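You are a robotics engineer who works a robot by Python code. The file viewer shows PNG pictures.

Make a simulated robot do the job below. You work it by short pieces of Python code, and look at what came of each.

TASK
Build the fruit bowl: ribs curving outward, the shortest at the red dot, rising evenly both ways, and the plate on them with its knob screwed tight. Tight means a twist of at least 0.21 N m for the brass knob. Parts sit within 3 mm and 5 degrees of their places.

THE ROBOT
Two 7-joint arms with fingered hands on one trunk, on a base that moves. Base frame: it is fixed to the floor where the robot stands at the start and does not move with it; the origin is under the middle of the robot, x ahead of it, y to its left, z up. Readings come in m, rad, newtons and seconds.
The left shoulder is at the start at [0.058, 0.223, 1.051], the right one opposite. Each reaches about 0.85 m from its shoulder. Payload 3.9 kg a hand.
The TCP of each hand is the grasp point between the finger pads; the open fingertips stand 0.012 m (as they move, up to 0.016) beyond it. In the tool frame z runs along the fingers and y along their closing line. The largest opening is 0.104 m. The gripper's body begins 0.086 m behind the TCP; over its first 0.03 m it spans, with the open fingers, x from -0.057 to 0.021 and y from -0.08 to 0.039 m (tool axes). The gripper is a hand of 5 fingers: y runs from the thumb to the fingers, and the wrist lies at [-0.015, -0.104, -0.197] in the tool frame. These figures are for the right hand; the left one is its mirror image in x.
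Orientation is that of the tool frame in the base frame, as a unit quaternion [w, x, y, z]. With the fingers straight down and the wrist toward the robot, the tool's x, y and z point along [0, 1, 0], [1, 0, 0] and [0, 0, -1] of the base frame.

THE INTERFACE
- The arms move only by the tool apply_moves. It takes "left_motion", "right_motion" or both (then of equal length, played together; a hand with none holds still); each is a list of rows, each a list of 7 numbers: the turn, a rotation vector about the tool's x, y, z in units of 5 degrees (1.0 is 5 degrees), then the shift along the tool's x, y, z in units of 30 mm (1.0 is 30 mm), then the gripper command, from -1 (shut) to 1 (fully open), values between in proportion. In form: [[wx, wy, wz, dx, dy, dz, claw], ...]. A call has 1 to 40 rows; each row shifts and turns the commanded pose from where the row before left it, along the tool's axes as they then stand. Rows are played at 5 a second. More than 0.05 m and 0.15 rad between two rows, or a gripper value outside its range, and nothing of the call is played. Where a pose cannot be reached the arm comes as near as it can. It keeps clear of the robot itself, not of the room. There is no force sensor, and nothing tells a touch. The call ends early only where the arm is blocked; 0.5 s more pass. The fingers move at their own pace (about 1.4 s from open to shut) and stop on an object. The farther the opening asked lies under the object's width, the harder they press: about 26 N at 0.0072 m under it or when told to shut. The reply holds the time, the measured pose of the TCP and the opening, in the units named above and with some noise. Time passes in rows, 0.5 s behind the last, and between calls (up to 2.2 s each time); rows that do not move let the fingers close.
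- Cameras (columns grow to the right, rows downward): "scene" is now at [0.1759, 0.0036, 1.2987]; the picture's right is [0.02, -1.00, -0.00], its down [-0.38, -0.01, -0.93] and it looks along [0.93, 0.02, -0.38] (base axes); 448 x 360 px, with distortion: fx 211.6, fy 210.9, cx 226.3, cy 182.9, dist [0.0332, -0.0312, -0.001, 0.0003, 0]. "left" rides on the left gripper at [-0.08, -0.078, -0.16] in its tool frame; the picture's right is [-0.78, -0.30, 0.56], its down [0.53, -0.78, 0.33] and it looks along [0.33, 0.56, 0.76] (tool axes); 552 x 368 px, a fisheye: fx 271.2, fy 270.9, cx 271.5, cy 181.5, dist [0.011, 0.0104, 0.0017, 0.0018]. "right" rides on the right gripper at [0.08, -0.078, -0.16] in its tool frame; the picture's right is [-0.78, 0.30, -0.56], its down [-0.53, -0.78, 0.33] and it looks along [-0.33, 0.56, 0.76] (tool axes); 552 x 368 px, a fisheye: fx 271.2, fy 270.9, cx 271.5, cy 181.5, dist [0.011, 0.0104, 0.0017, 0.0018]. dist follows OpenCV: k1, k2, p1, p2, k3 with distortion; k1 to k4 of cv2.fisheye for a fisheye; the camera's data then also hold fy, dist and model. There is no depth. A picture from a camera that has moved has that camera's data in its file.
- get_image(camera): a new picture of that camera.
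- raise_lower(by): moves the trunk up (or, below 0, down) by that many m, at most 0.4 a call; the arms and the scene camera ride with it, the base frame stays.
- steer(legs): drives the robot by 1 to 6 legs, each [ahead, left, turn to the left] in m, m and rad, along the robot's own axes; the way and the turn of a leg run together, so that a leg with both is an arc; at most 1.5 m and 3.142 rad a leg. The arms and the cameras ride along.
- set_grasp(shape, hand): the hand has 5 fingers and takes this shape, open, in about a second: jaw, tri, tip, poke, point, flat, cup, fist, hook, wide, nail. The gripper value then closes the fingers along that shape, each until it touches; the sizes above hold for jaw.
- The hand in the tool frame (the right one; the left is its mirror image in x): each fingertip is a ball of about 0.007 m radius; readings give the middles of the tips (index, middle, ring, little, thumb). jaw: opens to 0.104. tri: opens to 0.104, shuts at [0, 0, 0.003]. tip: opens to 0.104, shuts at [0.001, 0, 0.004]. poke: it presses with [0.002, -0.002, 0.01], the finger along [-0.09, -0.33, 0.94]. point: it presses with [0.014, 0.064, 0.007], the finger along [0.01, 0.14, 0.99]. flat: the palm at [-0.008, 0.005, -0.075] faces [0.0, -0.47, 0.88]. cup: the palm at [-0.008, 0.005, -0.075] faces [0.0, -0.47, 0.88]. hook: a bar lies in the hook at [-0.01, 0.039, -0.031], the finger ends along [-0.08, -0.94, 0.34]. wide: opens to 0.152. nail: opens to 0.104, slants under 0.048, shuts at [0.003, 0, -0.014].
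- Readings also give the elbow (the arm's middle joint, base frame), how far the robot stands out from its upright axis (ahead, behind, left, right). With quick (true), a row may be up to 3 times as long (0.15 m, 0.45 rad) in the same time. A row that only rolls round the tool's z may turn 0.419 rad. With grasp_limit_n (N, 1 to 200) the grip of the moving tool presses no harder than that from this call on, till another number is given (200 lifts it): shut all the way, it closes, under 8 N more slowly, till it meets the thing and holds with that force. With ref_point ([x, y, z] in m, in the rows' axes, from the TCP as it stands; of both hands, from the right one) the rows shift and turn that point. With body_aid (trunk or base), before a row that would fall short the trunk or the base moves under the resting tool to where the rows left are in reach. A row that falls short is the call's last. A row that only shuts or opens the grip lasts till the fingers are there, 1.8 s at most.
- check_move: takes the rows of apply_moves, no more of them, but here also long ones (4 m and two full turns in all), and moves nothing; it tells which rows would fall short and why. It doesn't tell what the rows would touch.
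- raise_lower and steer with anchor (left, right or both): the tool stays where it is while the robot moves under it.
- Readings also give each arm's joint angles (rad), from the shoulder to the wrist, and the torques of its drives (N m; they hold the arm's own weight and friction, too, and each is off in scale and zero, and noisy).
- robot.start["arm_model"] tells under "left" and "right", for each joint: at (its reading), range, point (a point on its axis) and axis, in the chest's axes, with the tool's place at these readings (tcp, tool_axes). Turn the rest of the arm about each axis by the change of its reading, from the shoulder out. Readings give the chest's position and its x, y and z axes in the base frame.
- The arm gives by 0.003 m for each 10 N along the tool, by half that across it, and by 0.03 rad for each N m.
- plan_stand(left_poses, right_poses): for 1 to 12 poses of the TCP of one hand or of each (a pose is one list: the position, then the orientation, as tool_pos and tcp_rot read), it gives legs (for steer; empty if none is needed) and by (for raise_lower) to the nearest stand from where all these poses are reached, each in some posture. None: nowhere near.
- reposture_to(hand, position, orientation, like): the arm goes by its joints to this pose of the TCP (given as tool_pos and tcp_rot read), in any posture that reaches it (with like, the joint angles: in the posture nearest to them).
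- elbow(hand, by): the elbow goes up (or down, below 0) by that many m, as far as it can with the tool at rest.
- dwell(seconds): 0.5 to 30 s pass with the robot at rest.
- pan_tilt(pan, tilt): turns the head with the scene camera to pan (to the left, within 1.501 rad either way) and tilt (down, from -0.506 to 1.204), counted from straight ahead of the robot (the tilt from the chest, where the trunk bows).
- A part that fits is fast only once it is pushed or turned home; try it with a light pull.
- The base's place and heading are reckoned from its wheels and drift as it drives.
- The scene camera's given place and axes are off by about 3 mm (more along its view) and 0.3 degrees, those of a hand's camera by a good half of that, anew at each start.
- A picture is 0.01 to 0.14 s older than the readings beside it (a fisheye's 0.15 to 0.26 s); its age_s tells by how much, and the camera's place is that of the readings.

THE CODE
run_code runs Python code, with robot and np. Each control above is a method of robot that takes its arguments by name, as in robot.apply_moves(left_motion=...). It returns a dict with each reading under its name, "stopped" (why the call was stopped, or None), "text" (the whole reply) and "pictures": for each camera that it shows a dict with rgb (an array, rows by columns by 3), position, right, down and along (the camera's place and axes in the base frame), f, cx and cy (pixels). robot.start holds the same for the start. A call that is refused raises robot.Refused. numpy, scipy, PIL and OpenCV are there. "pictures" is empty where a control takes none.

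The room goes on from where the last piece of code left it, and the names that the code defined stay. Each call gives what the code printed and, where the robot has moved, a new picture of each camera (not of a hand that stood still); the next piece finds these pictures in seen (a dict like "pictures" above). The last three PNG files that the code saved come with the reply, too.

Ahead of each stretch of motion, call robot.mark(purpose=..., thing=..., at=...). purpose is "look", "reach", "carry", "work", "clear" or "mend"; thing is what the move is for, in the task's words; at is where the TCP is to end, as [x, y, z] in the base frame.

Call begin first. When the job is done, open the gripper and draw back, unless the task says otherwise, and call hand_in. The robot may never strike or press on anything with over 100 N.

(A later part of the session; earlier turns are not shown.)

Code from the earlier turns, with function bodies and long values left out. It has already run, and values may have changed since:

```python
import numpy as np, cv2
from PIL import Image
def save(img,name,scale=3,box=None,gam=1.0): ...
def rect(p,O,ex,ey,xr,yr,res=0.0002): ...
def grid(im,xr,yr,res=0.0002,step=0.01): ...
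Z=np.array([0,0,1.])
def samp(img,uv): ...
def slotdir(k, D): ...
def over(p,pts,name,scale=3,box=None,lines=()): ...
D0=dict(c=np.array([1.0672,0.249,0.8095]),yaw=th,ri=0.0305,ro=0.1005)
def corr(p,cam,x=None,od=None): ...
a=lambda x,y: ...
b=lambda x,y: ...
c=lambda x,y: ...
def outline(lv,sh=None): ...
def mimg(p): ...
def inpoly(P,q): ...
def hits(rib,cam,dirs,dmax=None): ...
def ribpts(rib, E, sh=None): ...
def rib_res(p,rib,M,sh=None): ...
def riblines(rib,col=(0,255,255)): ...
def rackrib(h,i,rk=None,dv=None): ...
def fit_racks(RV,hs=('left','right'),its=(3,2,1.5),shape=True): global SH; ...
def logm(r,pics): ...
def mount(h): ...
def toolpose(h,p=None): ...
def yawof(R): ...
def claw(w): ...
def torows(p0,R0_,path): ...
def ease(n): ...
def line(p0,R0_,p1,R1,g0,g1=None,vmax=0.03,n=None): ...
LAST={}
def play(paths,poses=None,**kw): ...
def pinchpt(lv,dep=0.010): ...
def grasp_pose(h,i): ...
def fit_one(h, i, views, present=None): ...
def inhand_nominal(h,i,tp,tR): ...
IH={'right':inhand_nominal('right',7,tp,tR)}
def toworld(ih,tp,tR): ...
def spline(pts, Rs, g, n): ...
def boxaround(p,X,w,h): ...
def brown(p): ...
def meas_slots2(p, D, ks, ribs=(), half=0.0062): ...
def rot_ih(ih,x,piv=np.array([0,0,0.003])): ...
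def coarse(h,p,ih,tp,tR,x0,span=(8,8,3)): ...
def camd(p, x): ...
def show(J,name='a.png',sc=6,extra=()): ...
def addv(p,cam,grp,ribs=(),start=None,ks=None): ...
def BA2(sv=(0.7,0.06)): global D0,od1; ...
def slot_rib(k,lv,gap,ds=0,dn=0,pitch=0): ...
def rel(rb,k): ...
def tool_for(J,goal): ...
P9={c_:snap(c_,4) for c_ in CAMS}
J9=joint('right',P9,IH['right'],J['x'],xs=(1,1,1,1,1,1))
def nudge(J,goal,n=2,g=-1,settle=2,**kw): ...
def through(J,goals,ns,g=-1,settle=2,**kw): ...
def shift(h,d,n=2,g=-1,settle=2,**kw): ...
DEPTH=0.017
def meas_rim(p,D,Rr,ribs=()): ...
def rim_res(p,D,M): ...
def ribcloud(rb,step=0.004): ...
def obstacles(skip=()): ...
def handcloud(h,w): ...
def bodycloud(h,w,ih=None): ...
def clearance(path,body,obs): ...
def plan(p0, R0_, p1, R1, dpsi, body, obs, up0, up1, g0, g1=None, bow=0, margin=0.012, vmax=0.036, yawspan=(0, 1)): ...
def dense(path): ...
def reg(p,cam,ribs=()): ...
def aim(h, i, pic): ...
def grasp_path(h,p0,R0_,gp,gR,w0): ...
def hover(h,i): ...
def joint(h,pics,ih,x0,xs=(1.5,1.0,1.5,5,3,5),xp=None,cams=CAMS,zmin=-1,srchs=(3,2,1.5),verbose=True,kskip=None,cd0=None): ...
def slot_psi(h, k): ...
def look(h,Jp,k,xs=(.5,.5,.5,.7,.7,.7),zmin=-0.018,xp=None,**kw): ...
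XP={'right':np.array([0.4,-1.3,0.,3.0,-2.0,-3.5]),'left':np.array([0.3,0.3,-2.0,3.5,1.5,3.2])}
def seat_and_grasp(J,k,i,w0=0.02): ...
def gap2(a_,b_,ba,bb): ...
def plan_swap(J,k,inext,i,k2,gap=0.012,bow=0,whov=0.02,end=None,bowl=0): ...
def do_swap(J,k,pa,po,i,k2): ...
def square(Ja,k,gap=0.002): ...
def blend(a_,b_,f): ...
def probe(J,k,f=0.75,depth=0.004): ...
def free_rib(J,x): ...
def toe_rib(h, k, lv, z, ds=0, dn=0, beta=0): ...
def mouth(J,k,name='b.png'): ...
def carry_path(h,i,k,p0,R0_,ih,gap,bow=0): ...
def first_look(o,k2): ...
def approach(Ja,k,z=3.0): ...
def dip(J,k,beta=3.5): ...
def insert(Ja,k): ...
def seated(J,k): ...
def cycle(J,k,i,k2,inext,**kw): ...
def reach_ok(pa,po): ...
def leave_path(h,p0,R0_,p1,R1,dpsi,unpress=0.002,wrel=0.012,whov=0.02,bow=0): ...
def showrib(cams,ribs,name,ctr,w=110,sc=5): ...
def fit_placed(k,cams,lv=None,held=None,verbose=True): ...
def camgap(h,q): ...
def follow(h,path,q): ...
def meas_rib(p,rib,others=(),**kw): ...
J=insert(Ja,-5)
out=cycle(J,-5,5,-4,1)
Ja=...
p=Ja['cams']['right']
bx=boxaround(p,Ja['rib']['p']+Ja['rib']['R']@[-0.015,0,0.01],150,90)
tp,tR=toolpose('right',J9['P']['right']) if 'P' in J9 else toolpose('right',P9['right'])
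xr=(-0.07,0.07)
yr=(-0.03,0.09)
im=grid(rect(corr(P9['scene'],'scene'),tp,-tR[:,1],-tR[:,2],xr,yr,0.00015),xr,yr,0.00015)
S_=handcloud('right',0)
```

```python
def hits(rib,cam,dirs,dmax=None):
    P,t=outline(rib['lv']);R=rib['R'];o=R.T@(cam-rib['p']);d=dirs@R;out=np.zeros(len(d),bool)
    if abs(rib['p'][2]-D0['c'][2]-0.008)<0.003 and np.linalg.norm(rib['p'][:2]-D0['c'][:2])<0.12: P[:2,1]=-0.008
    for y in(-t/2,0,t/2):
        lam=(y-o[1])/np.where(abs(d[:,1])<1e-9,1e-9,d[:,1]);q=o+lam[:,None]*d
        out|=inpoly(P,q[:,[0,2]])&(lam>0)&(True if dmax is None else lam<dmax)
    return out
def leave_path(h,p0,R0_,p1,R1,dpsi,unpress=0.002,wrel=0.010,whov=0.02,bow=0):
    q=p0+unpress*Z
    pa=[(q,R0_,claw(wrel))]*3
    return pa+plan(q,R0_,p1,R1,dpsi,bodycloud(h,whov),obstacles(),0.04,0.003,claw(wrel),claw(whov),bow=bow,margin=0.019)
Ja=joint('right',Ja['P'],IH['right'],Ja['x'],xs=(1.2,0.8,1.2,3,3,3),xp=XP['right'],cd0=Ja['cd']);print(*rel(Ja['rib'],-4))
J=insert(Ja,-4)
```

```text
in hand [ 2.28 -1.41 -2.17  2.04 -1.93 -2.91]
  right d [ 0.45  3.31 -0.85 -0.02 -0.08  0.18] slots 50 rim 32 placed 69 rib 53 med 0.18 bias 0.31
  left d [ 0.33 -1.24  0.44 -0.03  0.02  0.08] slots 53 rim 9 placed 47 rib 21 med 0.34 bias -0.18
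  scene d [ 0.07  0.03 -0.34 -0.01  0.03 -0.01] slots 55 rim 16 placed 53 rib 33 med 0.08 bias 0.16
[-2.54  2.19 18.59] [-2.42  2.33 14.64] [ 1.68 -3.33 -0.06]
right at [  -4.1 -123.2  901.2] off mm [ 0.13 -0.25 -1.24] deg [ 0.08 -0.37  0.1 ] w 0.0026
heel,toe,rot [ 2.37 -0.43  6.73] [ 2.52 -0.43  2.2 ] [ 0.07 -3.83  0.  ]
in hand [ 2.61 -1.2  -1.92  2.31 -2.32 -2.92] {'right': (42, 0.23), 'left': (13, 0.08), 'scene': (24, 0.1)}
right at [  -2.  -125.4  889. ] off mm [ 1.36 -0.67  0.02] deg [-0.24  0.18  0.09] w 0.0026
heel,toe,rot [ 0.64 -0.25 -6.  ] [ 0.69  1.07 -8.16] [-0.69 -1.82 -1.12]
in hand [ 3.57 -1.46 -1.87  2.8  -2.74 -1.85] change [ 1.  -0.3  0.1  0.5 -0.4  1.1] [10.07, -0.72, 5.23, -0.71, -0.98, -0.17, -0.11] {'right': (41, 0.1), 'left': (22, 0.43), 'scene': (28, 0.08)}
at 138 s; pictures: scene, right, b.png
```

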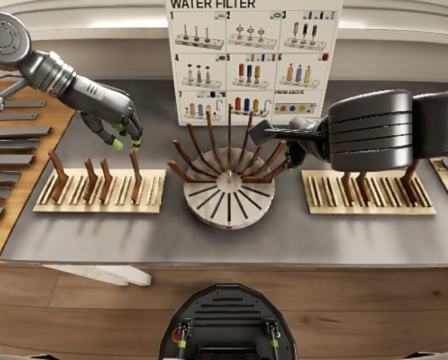

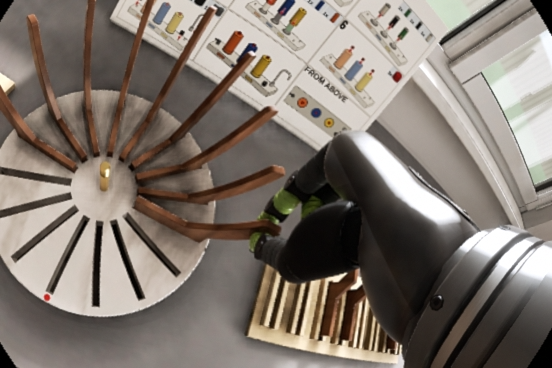

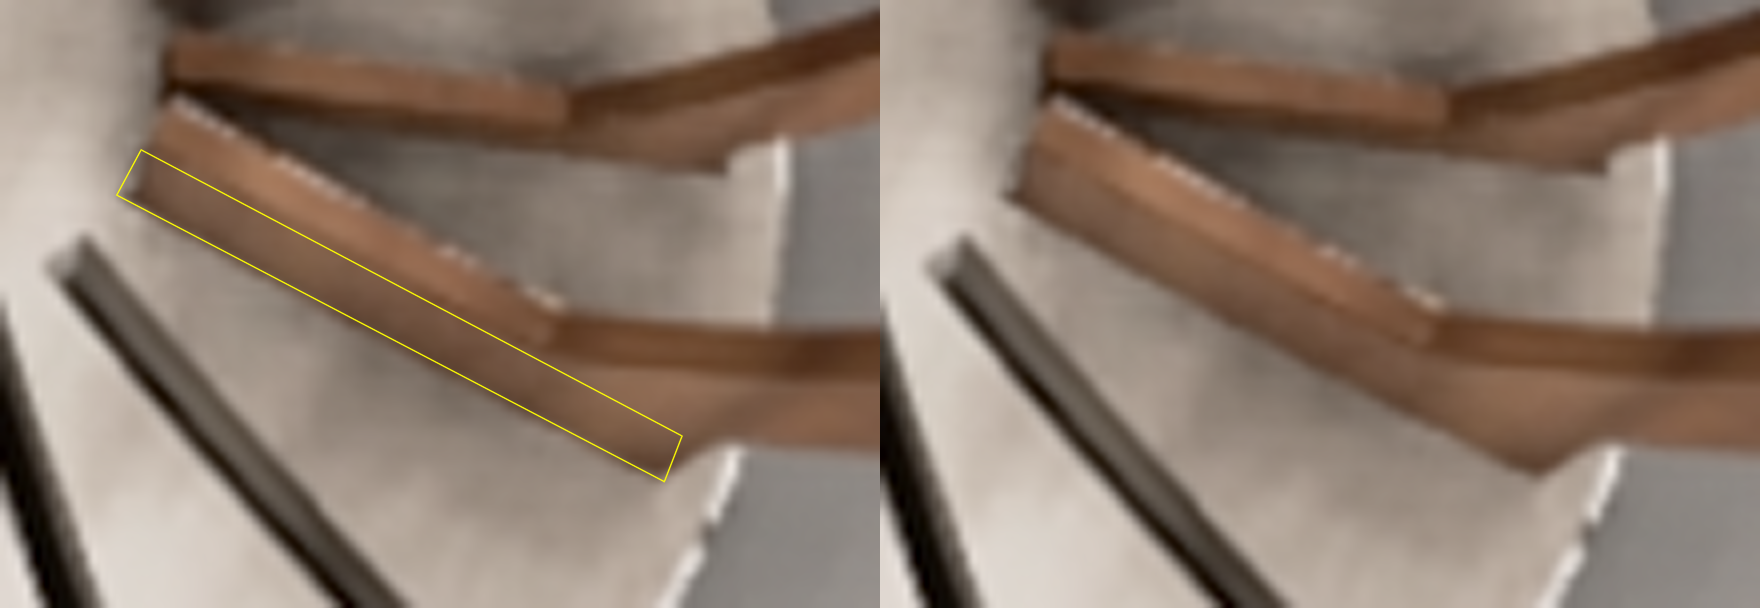

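```python
XP['left']=np.array([-0.3,-0.4,-2.5,3.7,0.8,4.0]);XP['right']=np.array([1.2,-1.2,-2.2,3.5,-2.1,-3.2])
out=cycle(J,-4,1,3,3)
if out and reach_ok(*out[1:]): Ja=do_swap(out[0],-4,out[1],out[2],1,3)
```

```text
aim left 1 [-0.45  0.85  0.24] 40 med 0.11
right at [  -2.5 -127.4  875.3] off mm [-0.15  0.   -0.09] deg [ 0.07  0.14 -0.22] w 0.0026
left at [ 33.6 217.6 861.8] off mm [ 0.3  -0.45 -0.23] deg [-0.23 -0.38 -0.06] w 0.0025
heel,toe,rot [ -0.47  -0.45 -17.11] [ -0.46  -0.19 -16.24] [-0.13  0.73 -0.22]
in hand [ 3.46 -1.61 -3.22  2.86 -2.1  -1.73] torques [9.95, -1.01, 5.07, -0.65, -0.95, -0.22, -0.08]
tips left [-0.001, 0.0067, 0.0033] [0.0, -0.0084, 0.0024] 0.0025
leave rows 19 clear mm 12.7 own 4.9
carry rows 19 top 0.913 clear mm 10.0
delay 0 hands apart mm 215
every row is in reach
right at [  26.1 -310.6  886.9] off mm [-1.46  2.23  1.12] deg [-0.04  0.27 -0.1 ] w 0.021
left at [-46.  103.  901.2] off mm [0.74 0.24 0.14] deg [0.26 0.25 0.22] w 0.002
elbows [-0.0916  0.3334  1.1938] [-0.24   -0.5316  1.0704] [2.227, 0.407, -1.834, 2.389, 1.375, -1.752, 2.353]
coarse [-0.3 -0.4 -2.5  3.2  0.8  2. ] 0.96
in hand [-0.02  0.27 -0.39  2.87  1.67  1.88]
  left d [ 0.03 -1.22 -0.41 -0.04 -0.02  0.06] slots 45 rim 33 placed 75 rib 45 med 0.22 bias 0.37
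  right d [-0.1  -0.82 -0.78 -0.03 -0.13  0.04] slots 41 rim 11 placed 37 rib 40 med 0.15 bias 0.12
  scene d [ 0.36 -0.03 -0.52  0.07  0.04 -0.03] slots 47 rim 10 placed 46 rib 22 med 0.41 bias 0.04
heel,toe,rot [ 2.15 -1.48 15.51] [ 2.43 -4.35 10.05] [-0.73 -4.63  2.39]
placed -4 shift [ 0.5 -0.  -0.5] turn [-0.2 -0.3 -0.4] [23, 15, 45] med 0.13
at 147 s; pictures: scene, right, left, a.png
```

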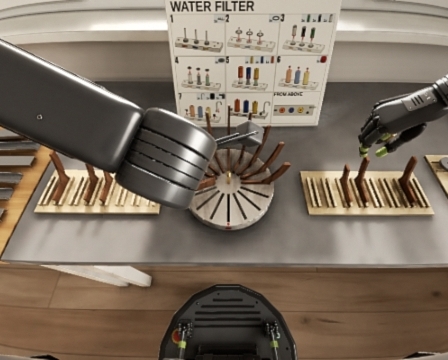

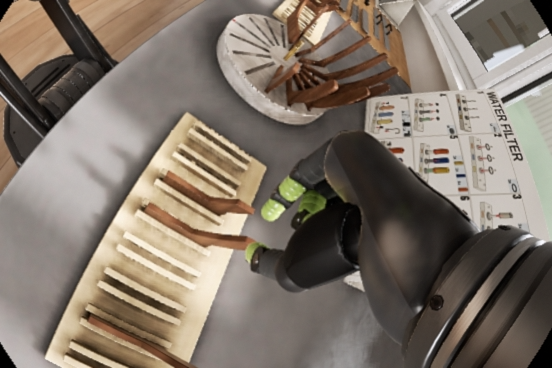

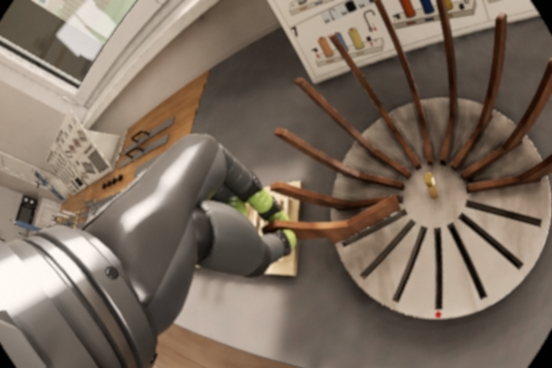

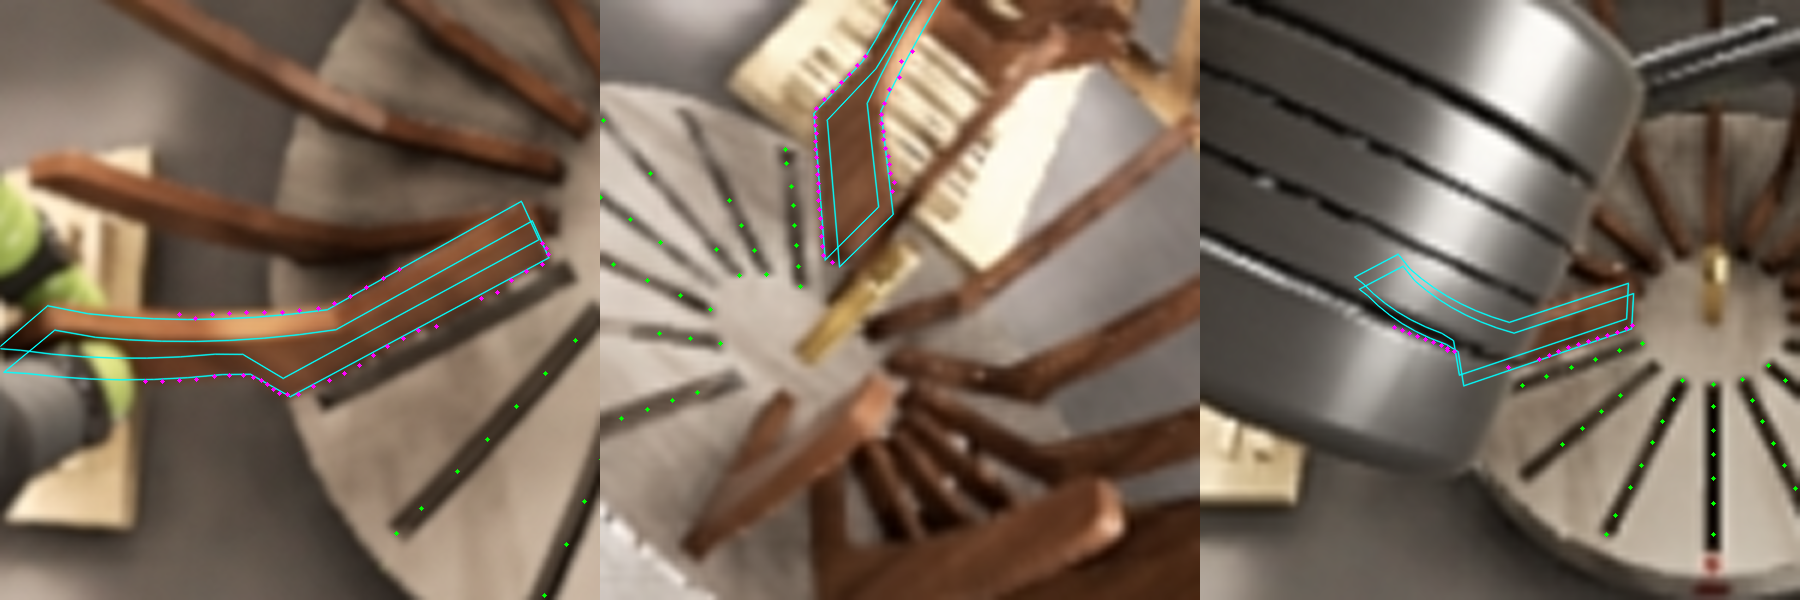

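```python
meas_rib2=meas_rib if 'meas_rib2' not in globals() else meas_rib2
def meas_rib(p,rib,others=(),**kw):
    M=meas_rib2(p,rib,others,**kw)
    if not len(M):return M
    if 'rg' not in p: p['rg']=np.asarray(p['rgb'][...,0],float)-p['rgb'][...,1]
    q=samp(p['rg'],M[:,None,3:5]+np.array([-2,-1.25,-0.75])[None,:,None]*M[:,None,5:7])
    return M[q.max(1)>13]
Ja=joint('left',Ja['P'],IH['left'],Ja['x'],xs=(1.2,0.8,1.2,3,3,3),xp=XP['left'],cd0=Ja['cd']);print(*rel(Ja['rib'],3))
J=insert(Ja,3)
```

```text
in hand [-1.81 -0.12 -1.82  3.11  3.11  1.34]
  left d [ 0.07 -1.24 -0.51  0.01  0.    0.06] slots 45 rim 33 placed 74 rib 46 med 0.24 bias 0.33
  right d [-0.09 -0.9  -0.74 -0.02 -0.12  0.05] slots 41 rim 11 placed 37 rib 39 med 0.09 bias 0.05
  scene d [ 0.03  0.08 -0.11 -0.01 -0.01  0.01] slots 44 rim 10 placed 42 rib 12 med 0.18 bias -0.16
[ 2.02 -0.92 16.57] [ 2.5  -4.47  9.39] [-0.44 -6.09  2.98]
left at [-48.5 104.7 890.4] off mm [-0.45 -0.4  -0.78] deg [-0.19  0.17 -0.12] w 0.002
heel,toe,rot [0.77 2.26 7.31] [0.86 2.57 3.83] [ 0.49 -2.94 -0.25]
in hand [-1.96 -0.22 -1.94  3.43  2.65  1.46] {'left': (35, 0.17), 'right': (24, 0.12), 'scene': (11, 0.15)}
left at [-46.2 108.3 880.4] off mm [1.2  1.42 2.33] deg [ 0.1  -0.32  0.31] w 0.0021
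heel,toe,rot [-0.57 -0.26 -1.77] [-0.53 -2.82 -1.75] [0.34 0.02 2.16]
in hand [-2.04 -0.59 -2.98  4.1   1.41 -0.43] change [-0.1 -0.4 -1.   0.7 -1.2 -1.9] [9.58, -1.52, 4.85, -0.83, -0.93, 0.25, -0.02] {'left': (30, 0.28), 'right': (25, 0.12), 'scene': (11, 0.11)}
at 150 s; pictures: scene, left, b.png
```

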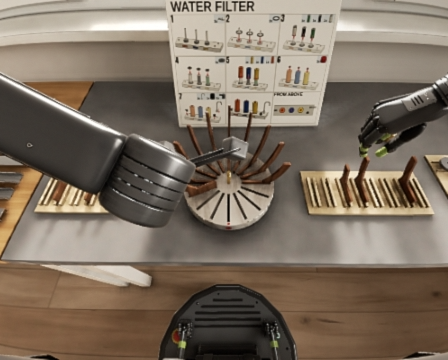

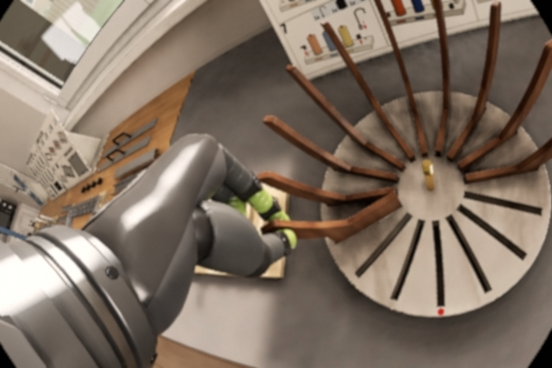

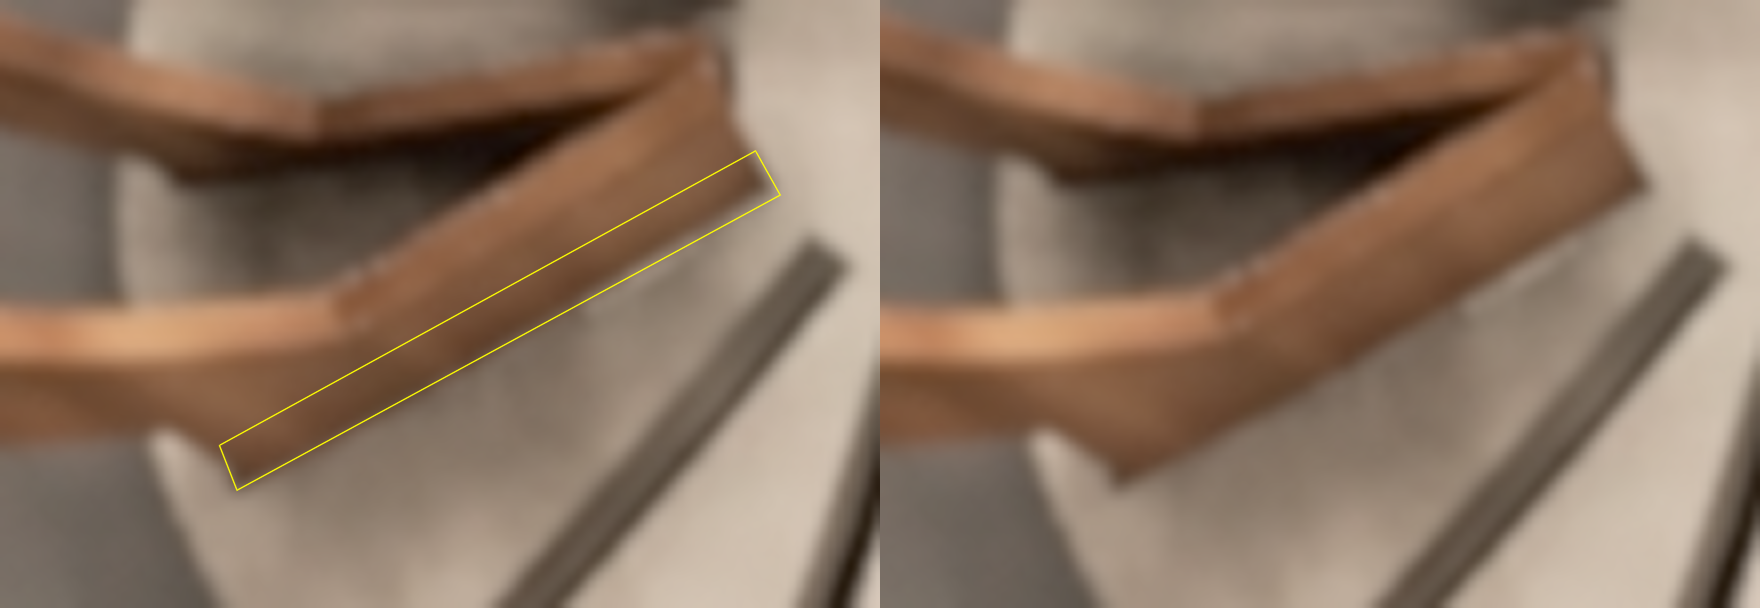

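```python
def slotlines(ks):
    o=[]
    for k in ks:
        e,n=slotdir(k,D0);o.append((np.array([D0['c']+a_*e+b_*n for a_,b_ in((D0['ri'],-.003),(D0['ro'],-.003),(D0['ro'],.003),(D0['ri'],.003),(D0['ri'],-.003))]),(255,255,0)))
    return o
Jb=joint('left',J['P'],IH['left'],J['x'],xs=(1.5,1,2.5,2,3,2),kskip=3,cd0=J['cd']);print(*rel(Jb['rib'],3));show(Jb,sc=4,extra=slotlines([3]))
over(Jb['cams']['left'],[],'b.png',7,(300,150,552,330),slotlines(range(-3,4)))
p=Jb['cams']['right'];save(p['rgb'],'c.png',16,boxaround(p,Jb['rib']['p']+Jb['rib']['R']@[-0.03,0,-0.01],80,70));print(LAST['r']['left_fingertips'])
```

```text
in hand [-1.19  0.07 -3.39  4.73  0.89  0.35]
  left d [-0.85 -0.88 -1.17  0.13 -0.02  0.05] slots 40 rim 32 placed 79 rib 53 med 0.19 bias 0.36
  right d [-0.34  0.43 -0.49 -0.08 -0.1   0.07] slots 35 rim 11 placed 36 rib 49 med 0.15 bias 0.08
  scene d [-0.02 -0.04 -0.05  0.   -0.    0.01] slots 35 rim 8 placed 36 rib 33 med 0.12 bias 0.21
[-0.38  0.05 -1.43] [-0.36 -1.54 -0.81] [0.97 0.53 1.34]
[[-0.001, 0.0067, 0.0033], [0.0089, -0.0018, -0.0589], [0.0246, -0.0042, -0.0657], [0.0371, -0.0064, -0.0699], [-0.0003, -0.0081, 0.0012]]
at 150 s; pictures: a.png, b.png, c.png
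```

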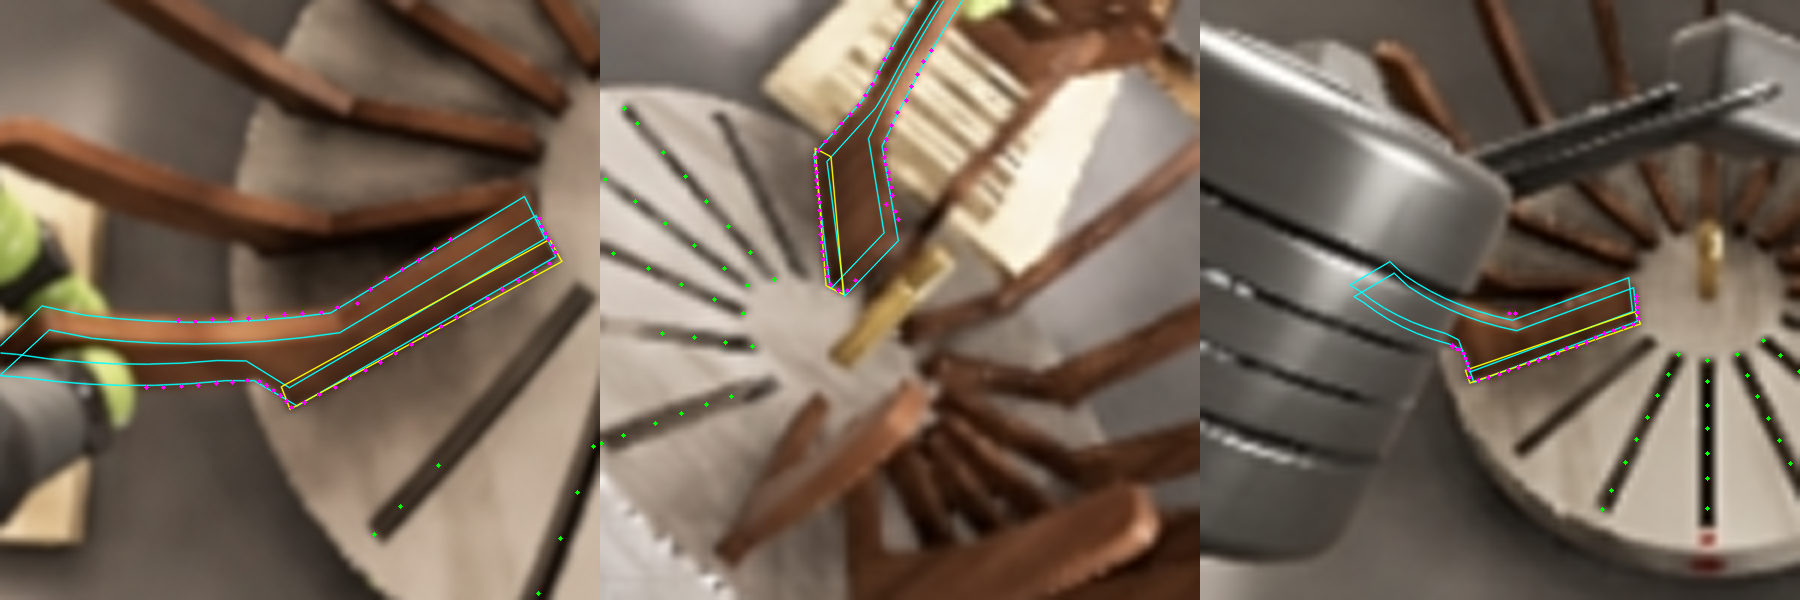

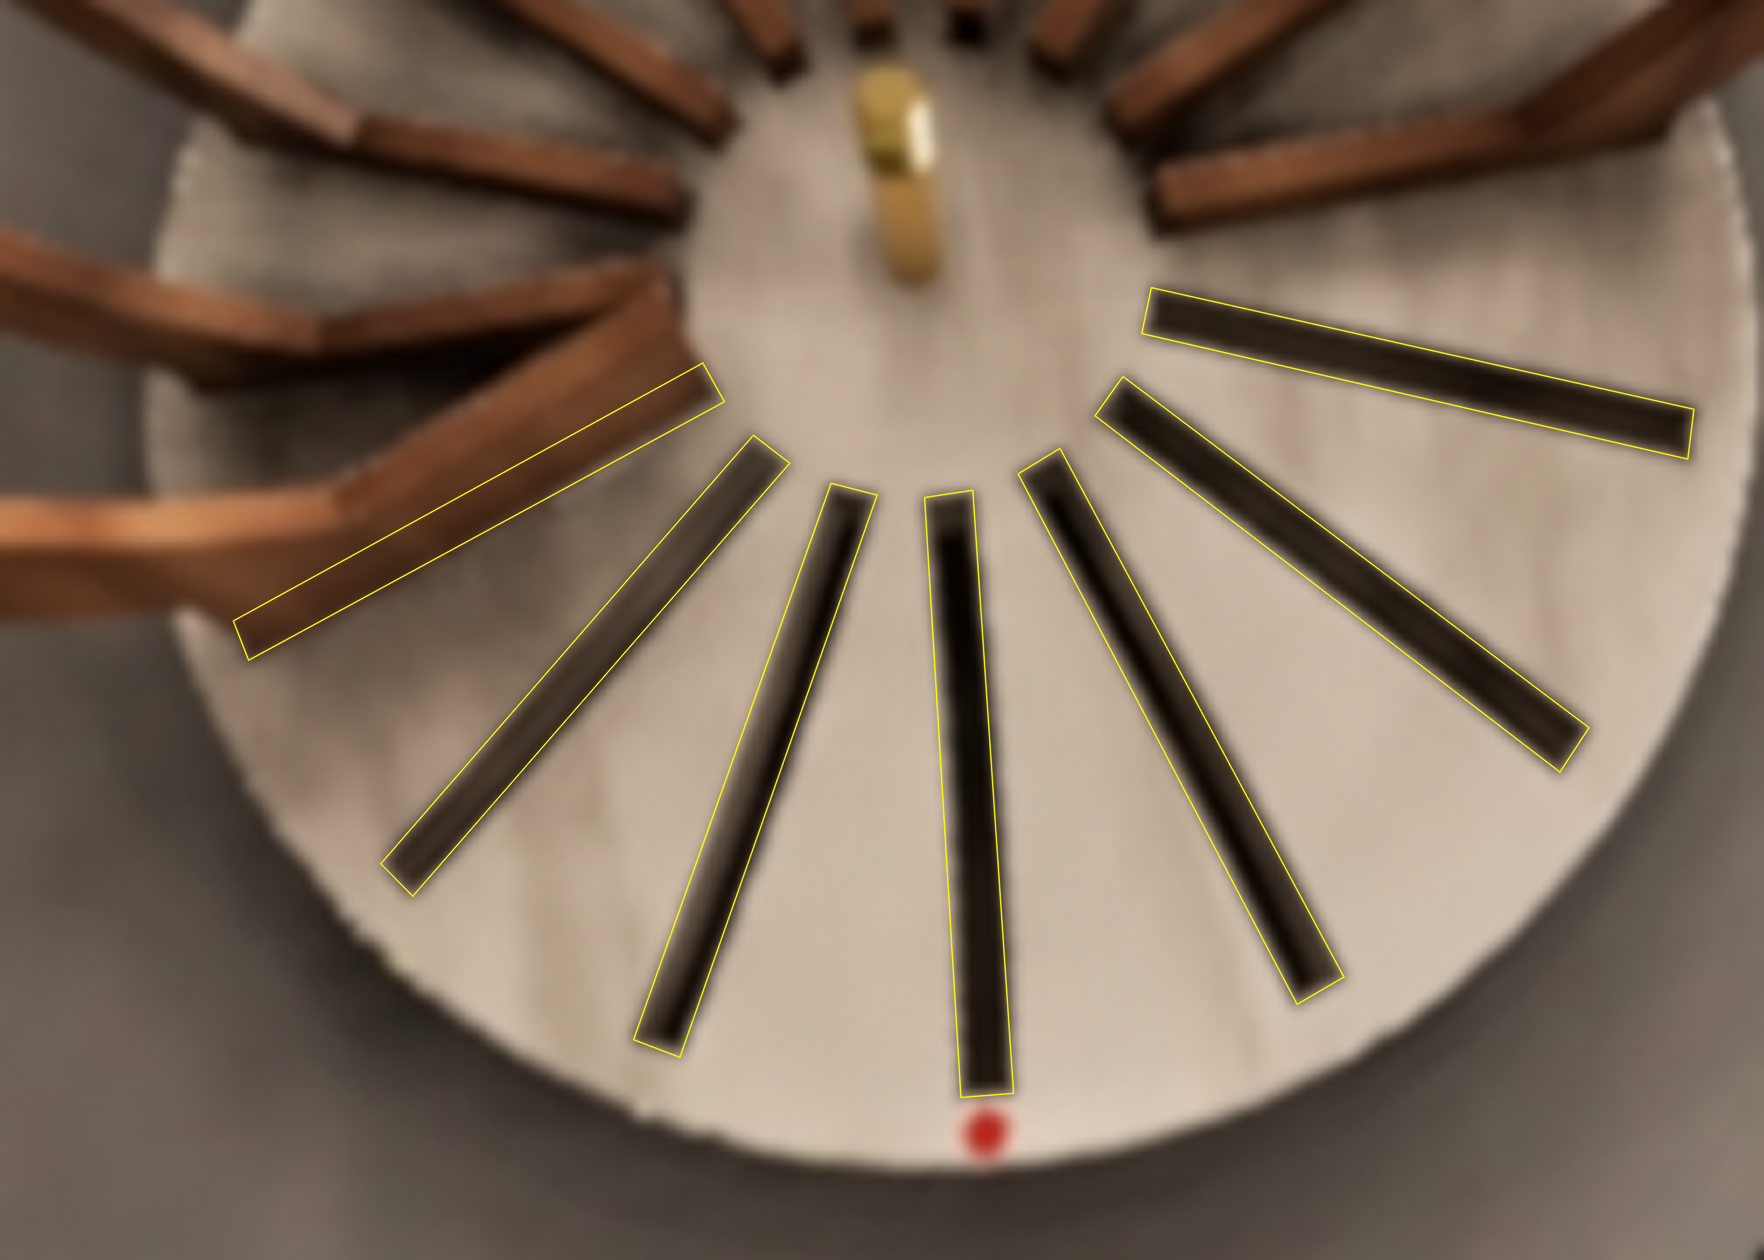

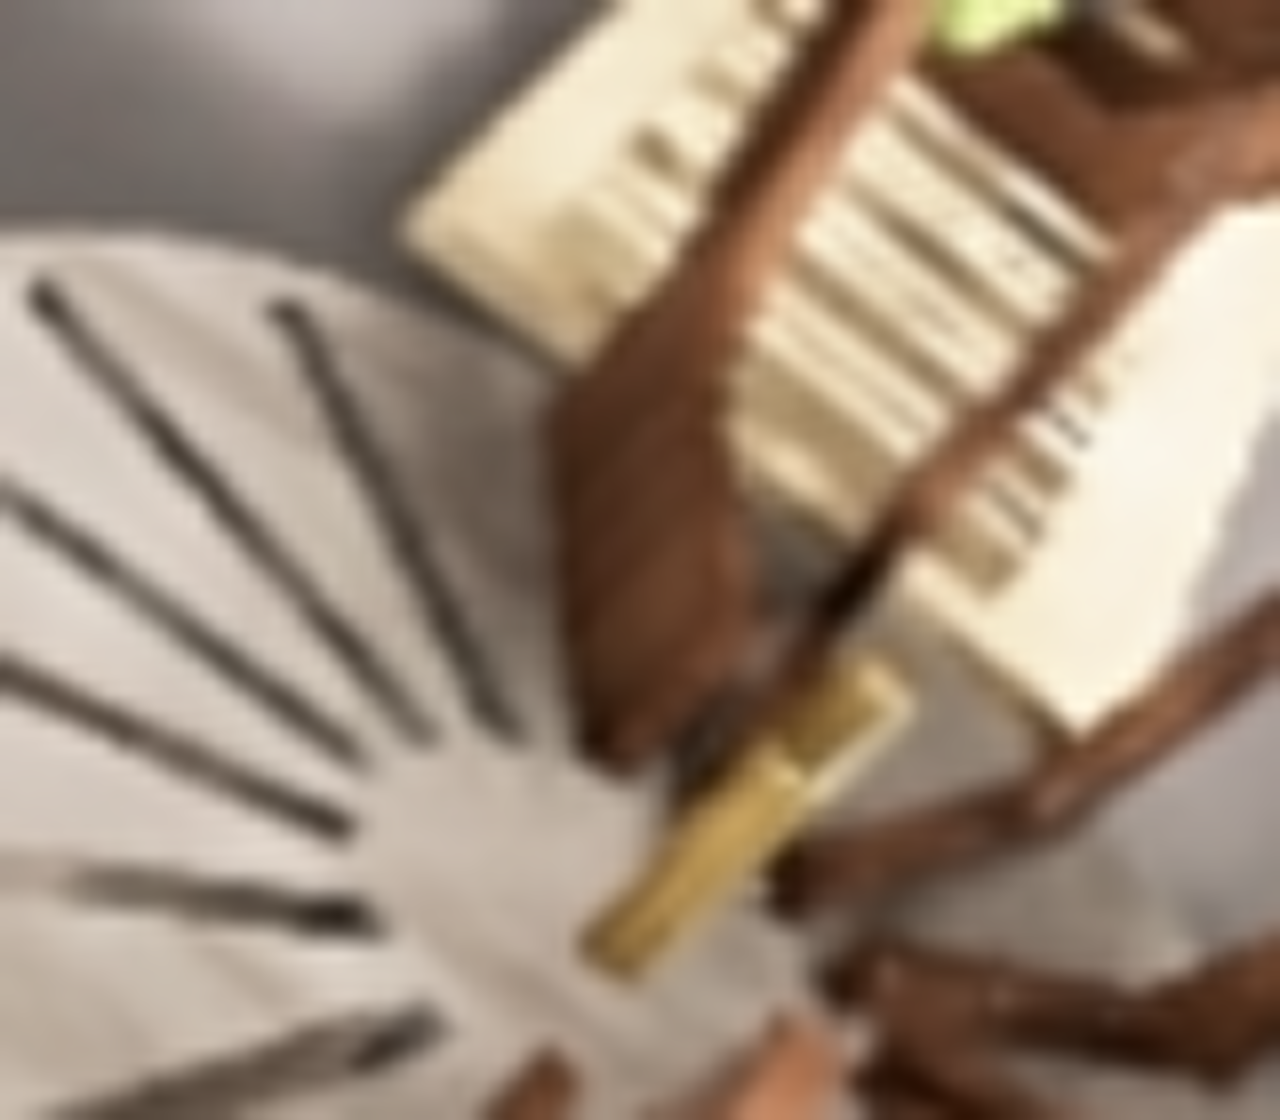

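```python
def dip(J,k,beta=3.5):
    h=J['h'];lv=J['ih']['lv']
    robot.mark(purpose="work",thing="rib of level %d into its slot"%lv,at=tool_for(J,slot_rib(k,lv,-DEPTH))[0].tolist())
    r=through(J,[toe_rib(h,k,lv,0.3,1.5,-1.7,beta),toe_rib(h,k,lv,-2.8,1.4,1.1,beta),toe_rib(h,k,lv,-6.8,0.1,0.2,1.2)],[2,3,3])
    J2=look(h,J,k,zmin=-0.013,xs=(1,.7,1.5,1.5,2,1.5),verbose=False);print('in hand',np.round(J2['x'],2),'change',np.round(J2['x']-J['x'],1),r[h+'_joint torques'],{c_:(len(J2['MR'][c_]),round(float(m),2)) for c_,m in J2['med'].items()})
    return J2
def retry(Jb,k):
    h=Jb['h'];lv=Jb['ih']['lv']
    robot.mark(purpose="mend",thing="rib of level %d off the slot's rim"%lv,at=(Jb['tp']+0.008*Z).tolist())
    r=through(Jb,[dict(Jb['rib'],p=Jb['rib']['p']+0.004*Z),toe_rib(h,k,lv,2.5,1.5,-1.5,3.5)],[1,2])
    J=look(h,Jb,k,xs=(1,1,1.5,1.5,2,1.5),zmin=-1);show(J,sc=4);return J
J=retry(Jb,3)
```

```text
left at [-47.5 102.3 886.2] off mm [-0.45 -2.   -3.36] deg [ 0.01  0.14 -0.25] w 0.0021
in hand [-0.7   0.29 -1.6   3.89  0.61 -0.86]
  left d [ 0.1  -0.16  0.34 -0.04 -0.05  0.07] slots 38 rim 31 placed 78 rib 52 med 0.16 bias 0.30
  right d [-0.05  0.35 -0.71 -0.03 -0.12 -0.02] slots 36 rim 11 placed 37 rib 44 med 0.18 bias 0.11
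  scene d [ 0.43  0.04 -0.01  0.07 -0.03 -0.15] slots 37 rim 10 placed 27 rib 20 med 0.25 bias 0.29
heel,toe,rot [0.26 0.02 2.82] [ 0.36 -1.13 -0.81] [-0.75 -3.07  0.95]
at 152 s; pictures: scene, left, a.png
```

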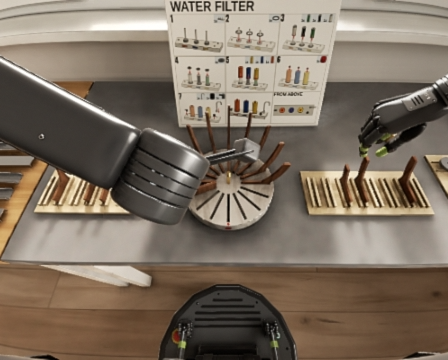

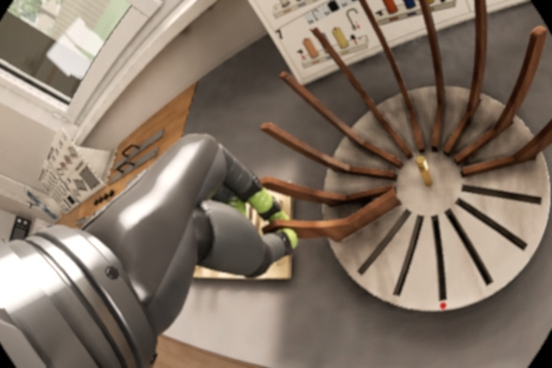

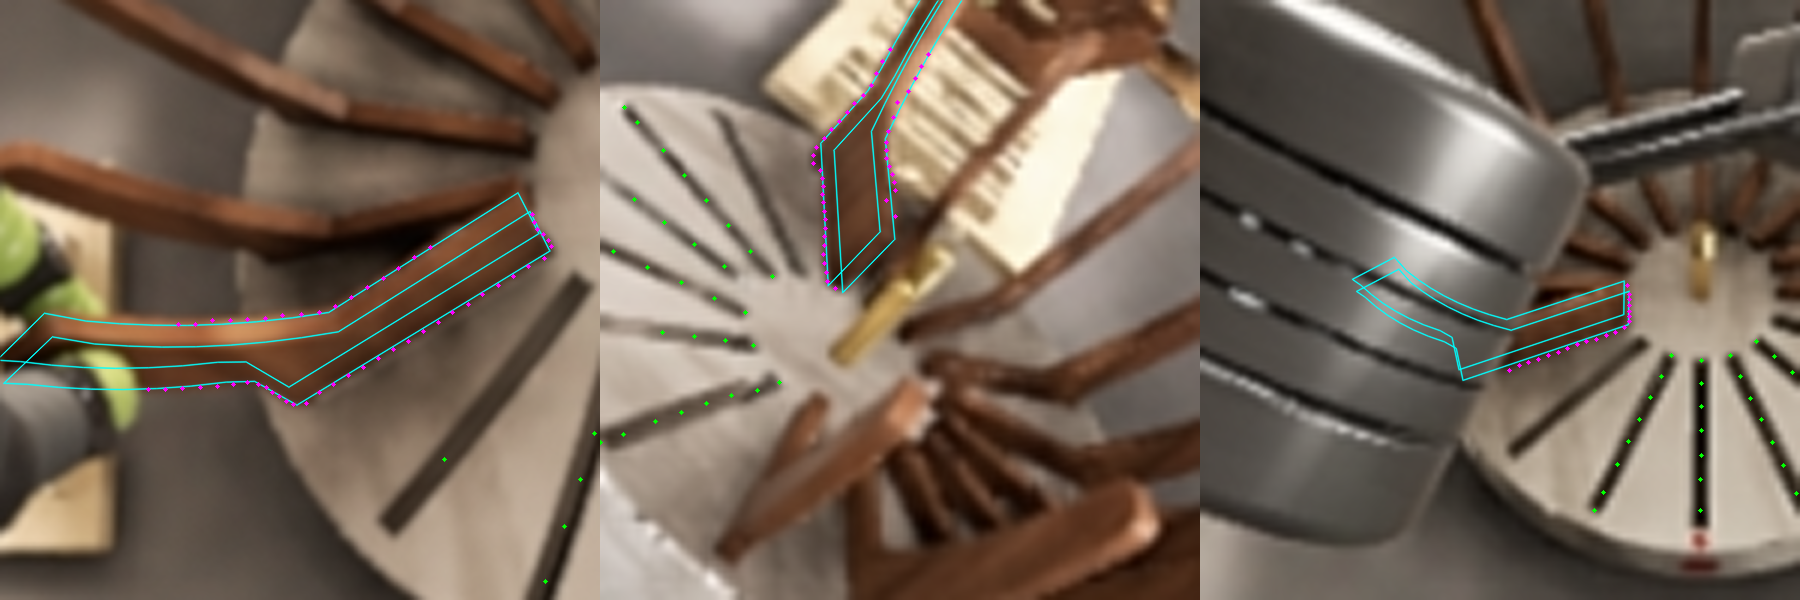

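```python
J=joint('left',J['P'],IH['left'],J['x'],xs=(1,1,1.5,1.5,2,1.5),zmin=-0.018,kskip=3,cd0=J['cd']);print(*rel(J['rib'],3))
h,k,lv='left',3,3
robot.mark(purpose="work",thing="rib of level 3 into its slot",at=tool_for(J,slot_rib(k,lv,-DEPTH))[0].tolist())
r=through(J,[toe_rib(h,k,lv,1.2,1.2,0.5,3.5),toe_rib(h,k,lv,0.3,1.5,-1.7,3.5),toe_rib(h,k,lv,-2.8,1.4,1.0,3.5),toe_rib(h,k,lv,-6.3,0.1,0.1,1.4)],[1,2,3,3])
Jp=J;J=look(h,J,k,zmin=-0.013,xs=(1,.7,1.5,1.5,2,1.5));print(np.round(J['x']-Jp['x'],1),r['left_joint torques']);mouth(J,3)
```

```text
in hand [-1.19  0.02 -1.78  4.17  0.99 -1.72]
  left d [ 0.06 -0.18  0.54  0.01 -0.03  0.07] slots 38 rim 30 placed 78 rib 31 med 0.19 bias 0.22
  right d [-0.14  0.28 -0.7  -0.05 -0.1   0.  ] slots 37 rim 11 placed 37 rib 25 med 0.17 bias 0.01
  scene d [ 0.14  0.12 -0.    0.01 -0.02 -0.05] slots 37 rim 10 placed 27 rib 5 med 0.03 bias 0.03
[0.2  0.44 3.18] [ 0.36 -1.74 -0.91] [-0.48 -3.46  1.83]
left at [-48.3 107.1 878.6] off mm [-1.34  1.82  0.7 ] deg [ 0.28 -0.    0.31] w 0.0021
in hand [-1.85  0.01 -2.8   4.94  1.3  -1.58]
  left d [ 1.78 -1.69  0.58 -0.05 -0.06  0.07] slots 40 rim 33 placed 81 rib 32 med 0.21 bias 0.30
  right d [-0.27  0.13 -0.79 -0.05 -0.06  0.03] slots 40 rim 11 placed 37 rib 24 med 0.16 bias 0.02
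  scene d [ 0.14  0.02 -0.21 -0.01 -0.01 -0.01] slots 38 rim 9 placed 29 rib 12 med 0.44 bias 0.14
heel,toe,rot [ 0.28  0.31 -3.15] [ 0.32  0.11 -5.43] [ 0.64 -1.92  0.18]
[-0.7 -0.  -1.   0.8  0.3  0.1] [11.02, -1.04, 4.75, -0.95, -0.51, -0.69, -0.17]
at 154 s; pictures: scene, left, b.png
```

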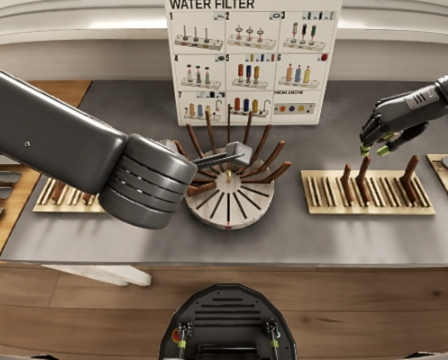

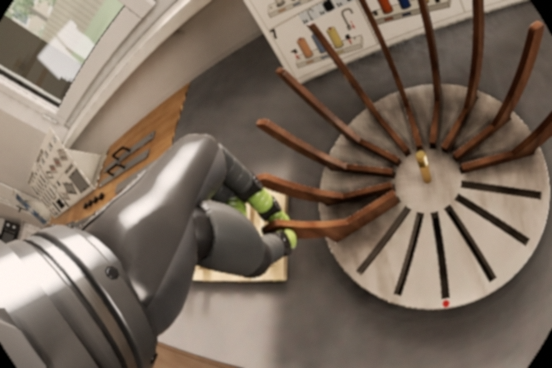

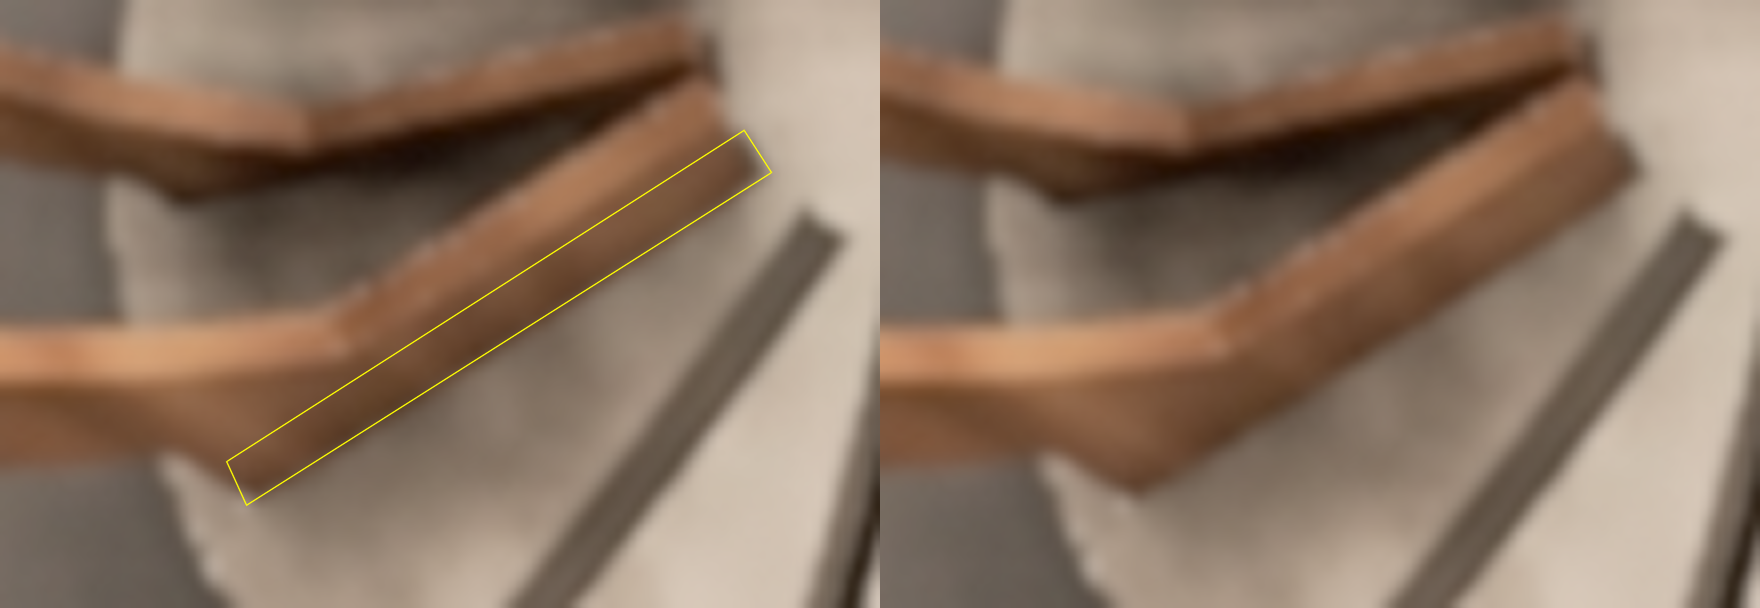

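```python
out=cycle(J,3,3,2,6)
if out:
    pa,po=out[1:];ih=rot_ih(IH['right'],XP['right']);goal=slot_rib(2,2,-DEPTH);R1=goal['R']@ih['R'].T;p1=goal['p']-R1@ih['p']
    for w in(0,0.010):print('clear seated',w,clearance([(p1,R1,0)],handcloud('right',w),obstacles())*1e3)
```

```text
aim right 3 [ 1.04 -1.78 -0.01] 28 med 0.19
left at [-48.9 106.5 863.8] off mm [ 0.59 -2.51  1.64] deg [-0.06 -0.18 -0.12] w 0.0024
right at [  29.1 -312.1  849.4] off mm [ 0.53  1.49 -1.37] deg [ 0.04 -0.23 -0.04] w 0.0134
heel,toe,rot [ -0.44   0.43 -16.95] [ -0.44   0.06 -17.43] [ 0.18 -0.4   0.31]
in hand [-2.01  0.1  -3.55  5.26  1.78 -1.93] torques [9.75, -1.37, 3.95, -0.32, -0.36, -0.22, -0.15]
tips right [0.003, 0.0083, 0.0017] [0.0011, -0.0079, 0.0009] 0.0134
leave rows 22 clear mm 11.8 own 3.1
carry rows 22 top 0.922 clear mm 8.4
delay 0 hands apart mm 150
left hand would fall short: row 7, 8, 9, 10, 11, 12, 13, 14, 15, 16, 17, 18, 19, 20, 21, 22 (row 7: joint 4 at its end (1 is at the shoulder); short by 0.02 m and 0.122 rad; another posture of the arm reaches the last pose; with body_aid the robot looks for a place from which the rows are in reach)
clear seated 0 [5.2346]
clear seated 0.01 [2.1027]
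at 156 s; pictures: scene, right, left
```

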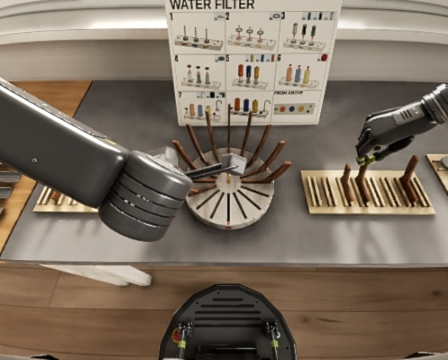

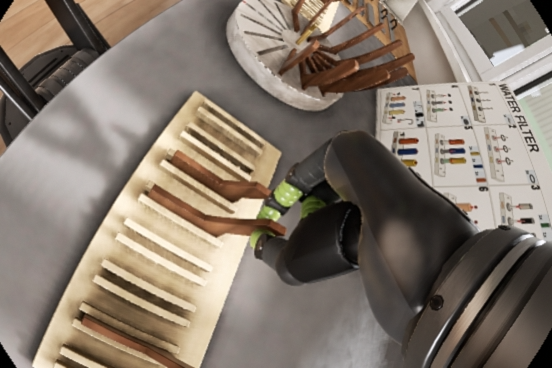

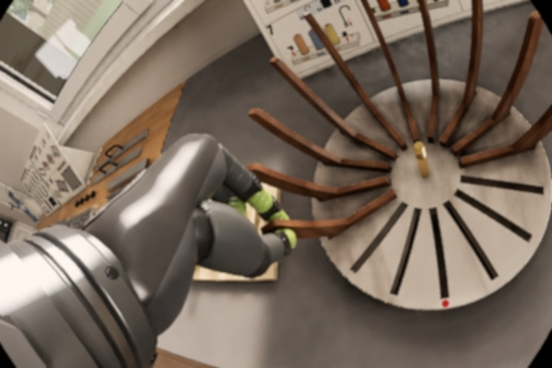

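```python
Js_=out[0]
p=corr(Js_['P']['right'],'right');tp,tR=toolpose('right');ft=np.array(LAST['r']['right_fingertips']);print(ft)
over(p,[tp+tR@ft[0],tp+tR@ft[4]],'a.png',9,(140,160,320,290),riblines(rackrib('right',3)))
for bl in(0.03,0.05,0.07):
    print('bow',bl);pa,po=plan_swap(Js_,3,6,3,2,gap=0.014,bowl=bl)
    if reach_ok(pa,po):break
```

```text
[[ 0.003   0.0083  0.0017]
 [-0.0088 -0.002  -0.0586]
 [-0.0247 -0.0057 -0.0654]
 [-0.0376 -0.0054 -0.0702]
 [ 0.0011 -0.0079  0.0009]]
bow 0.03
leave rows 22 clear mm 11.8 own 3.1
carry rows 22 top 0.922 clear mm 8.4
delay 0 hands apart mm 150
every row is in reach
at 156 s; pictures: scene, a.png
```

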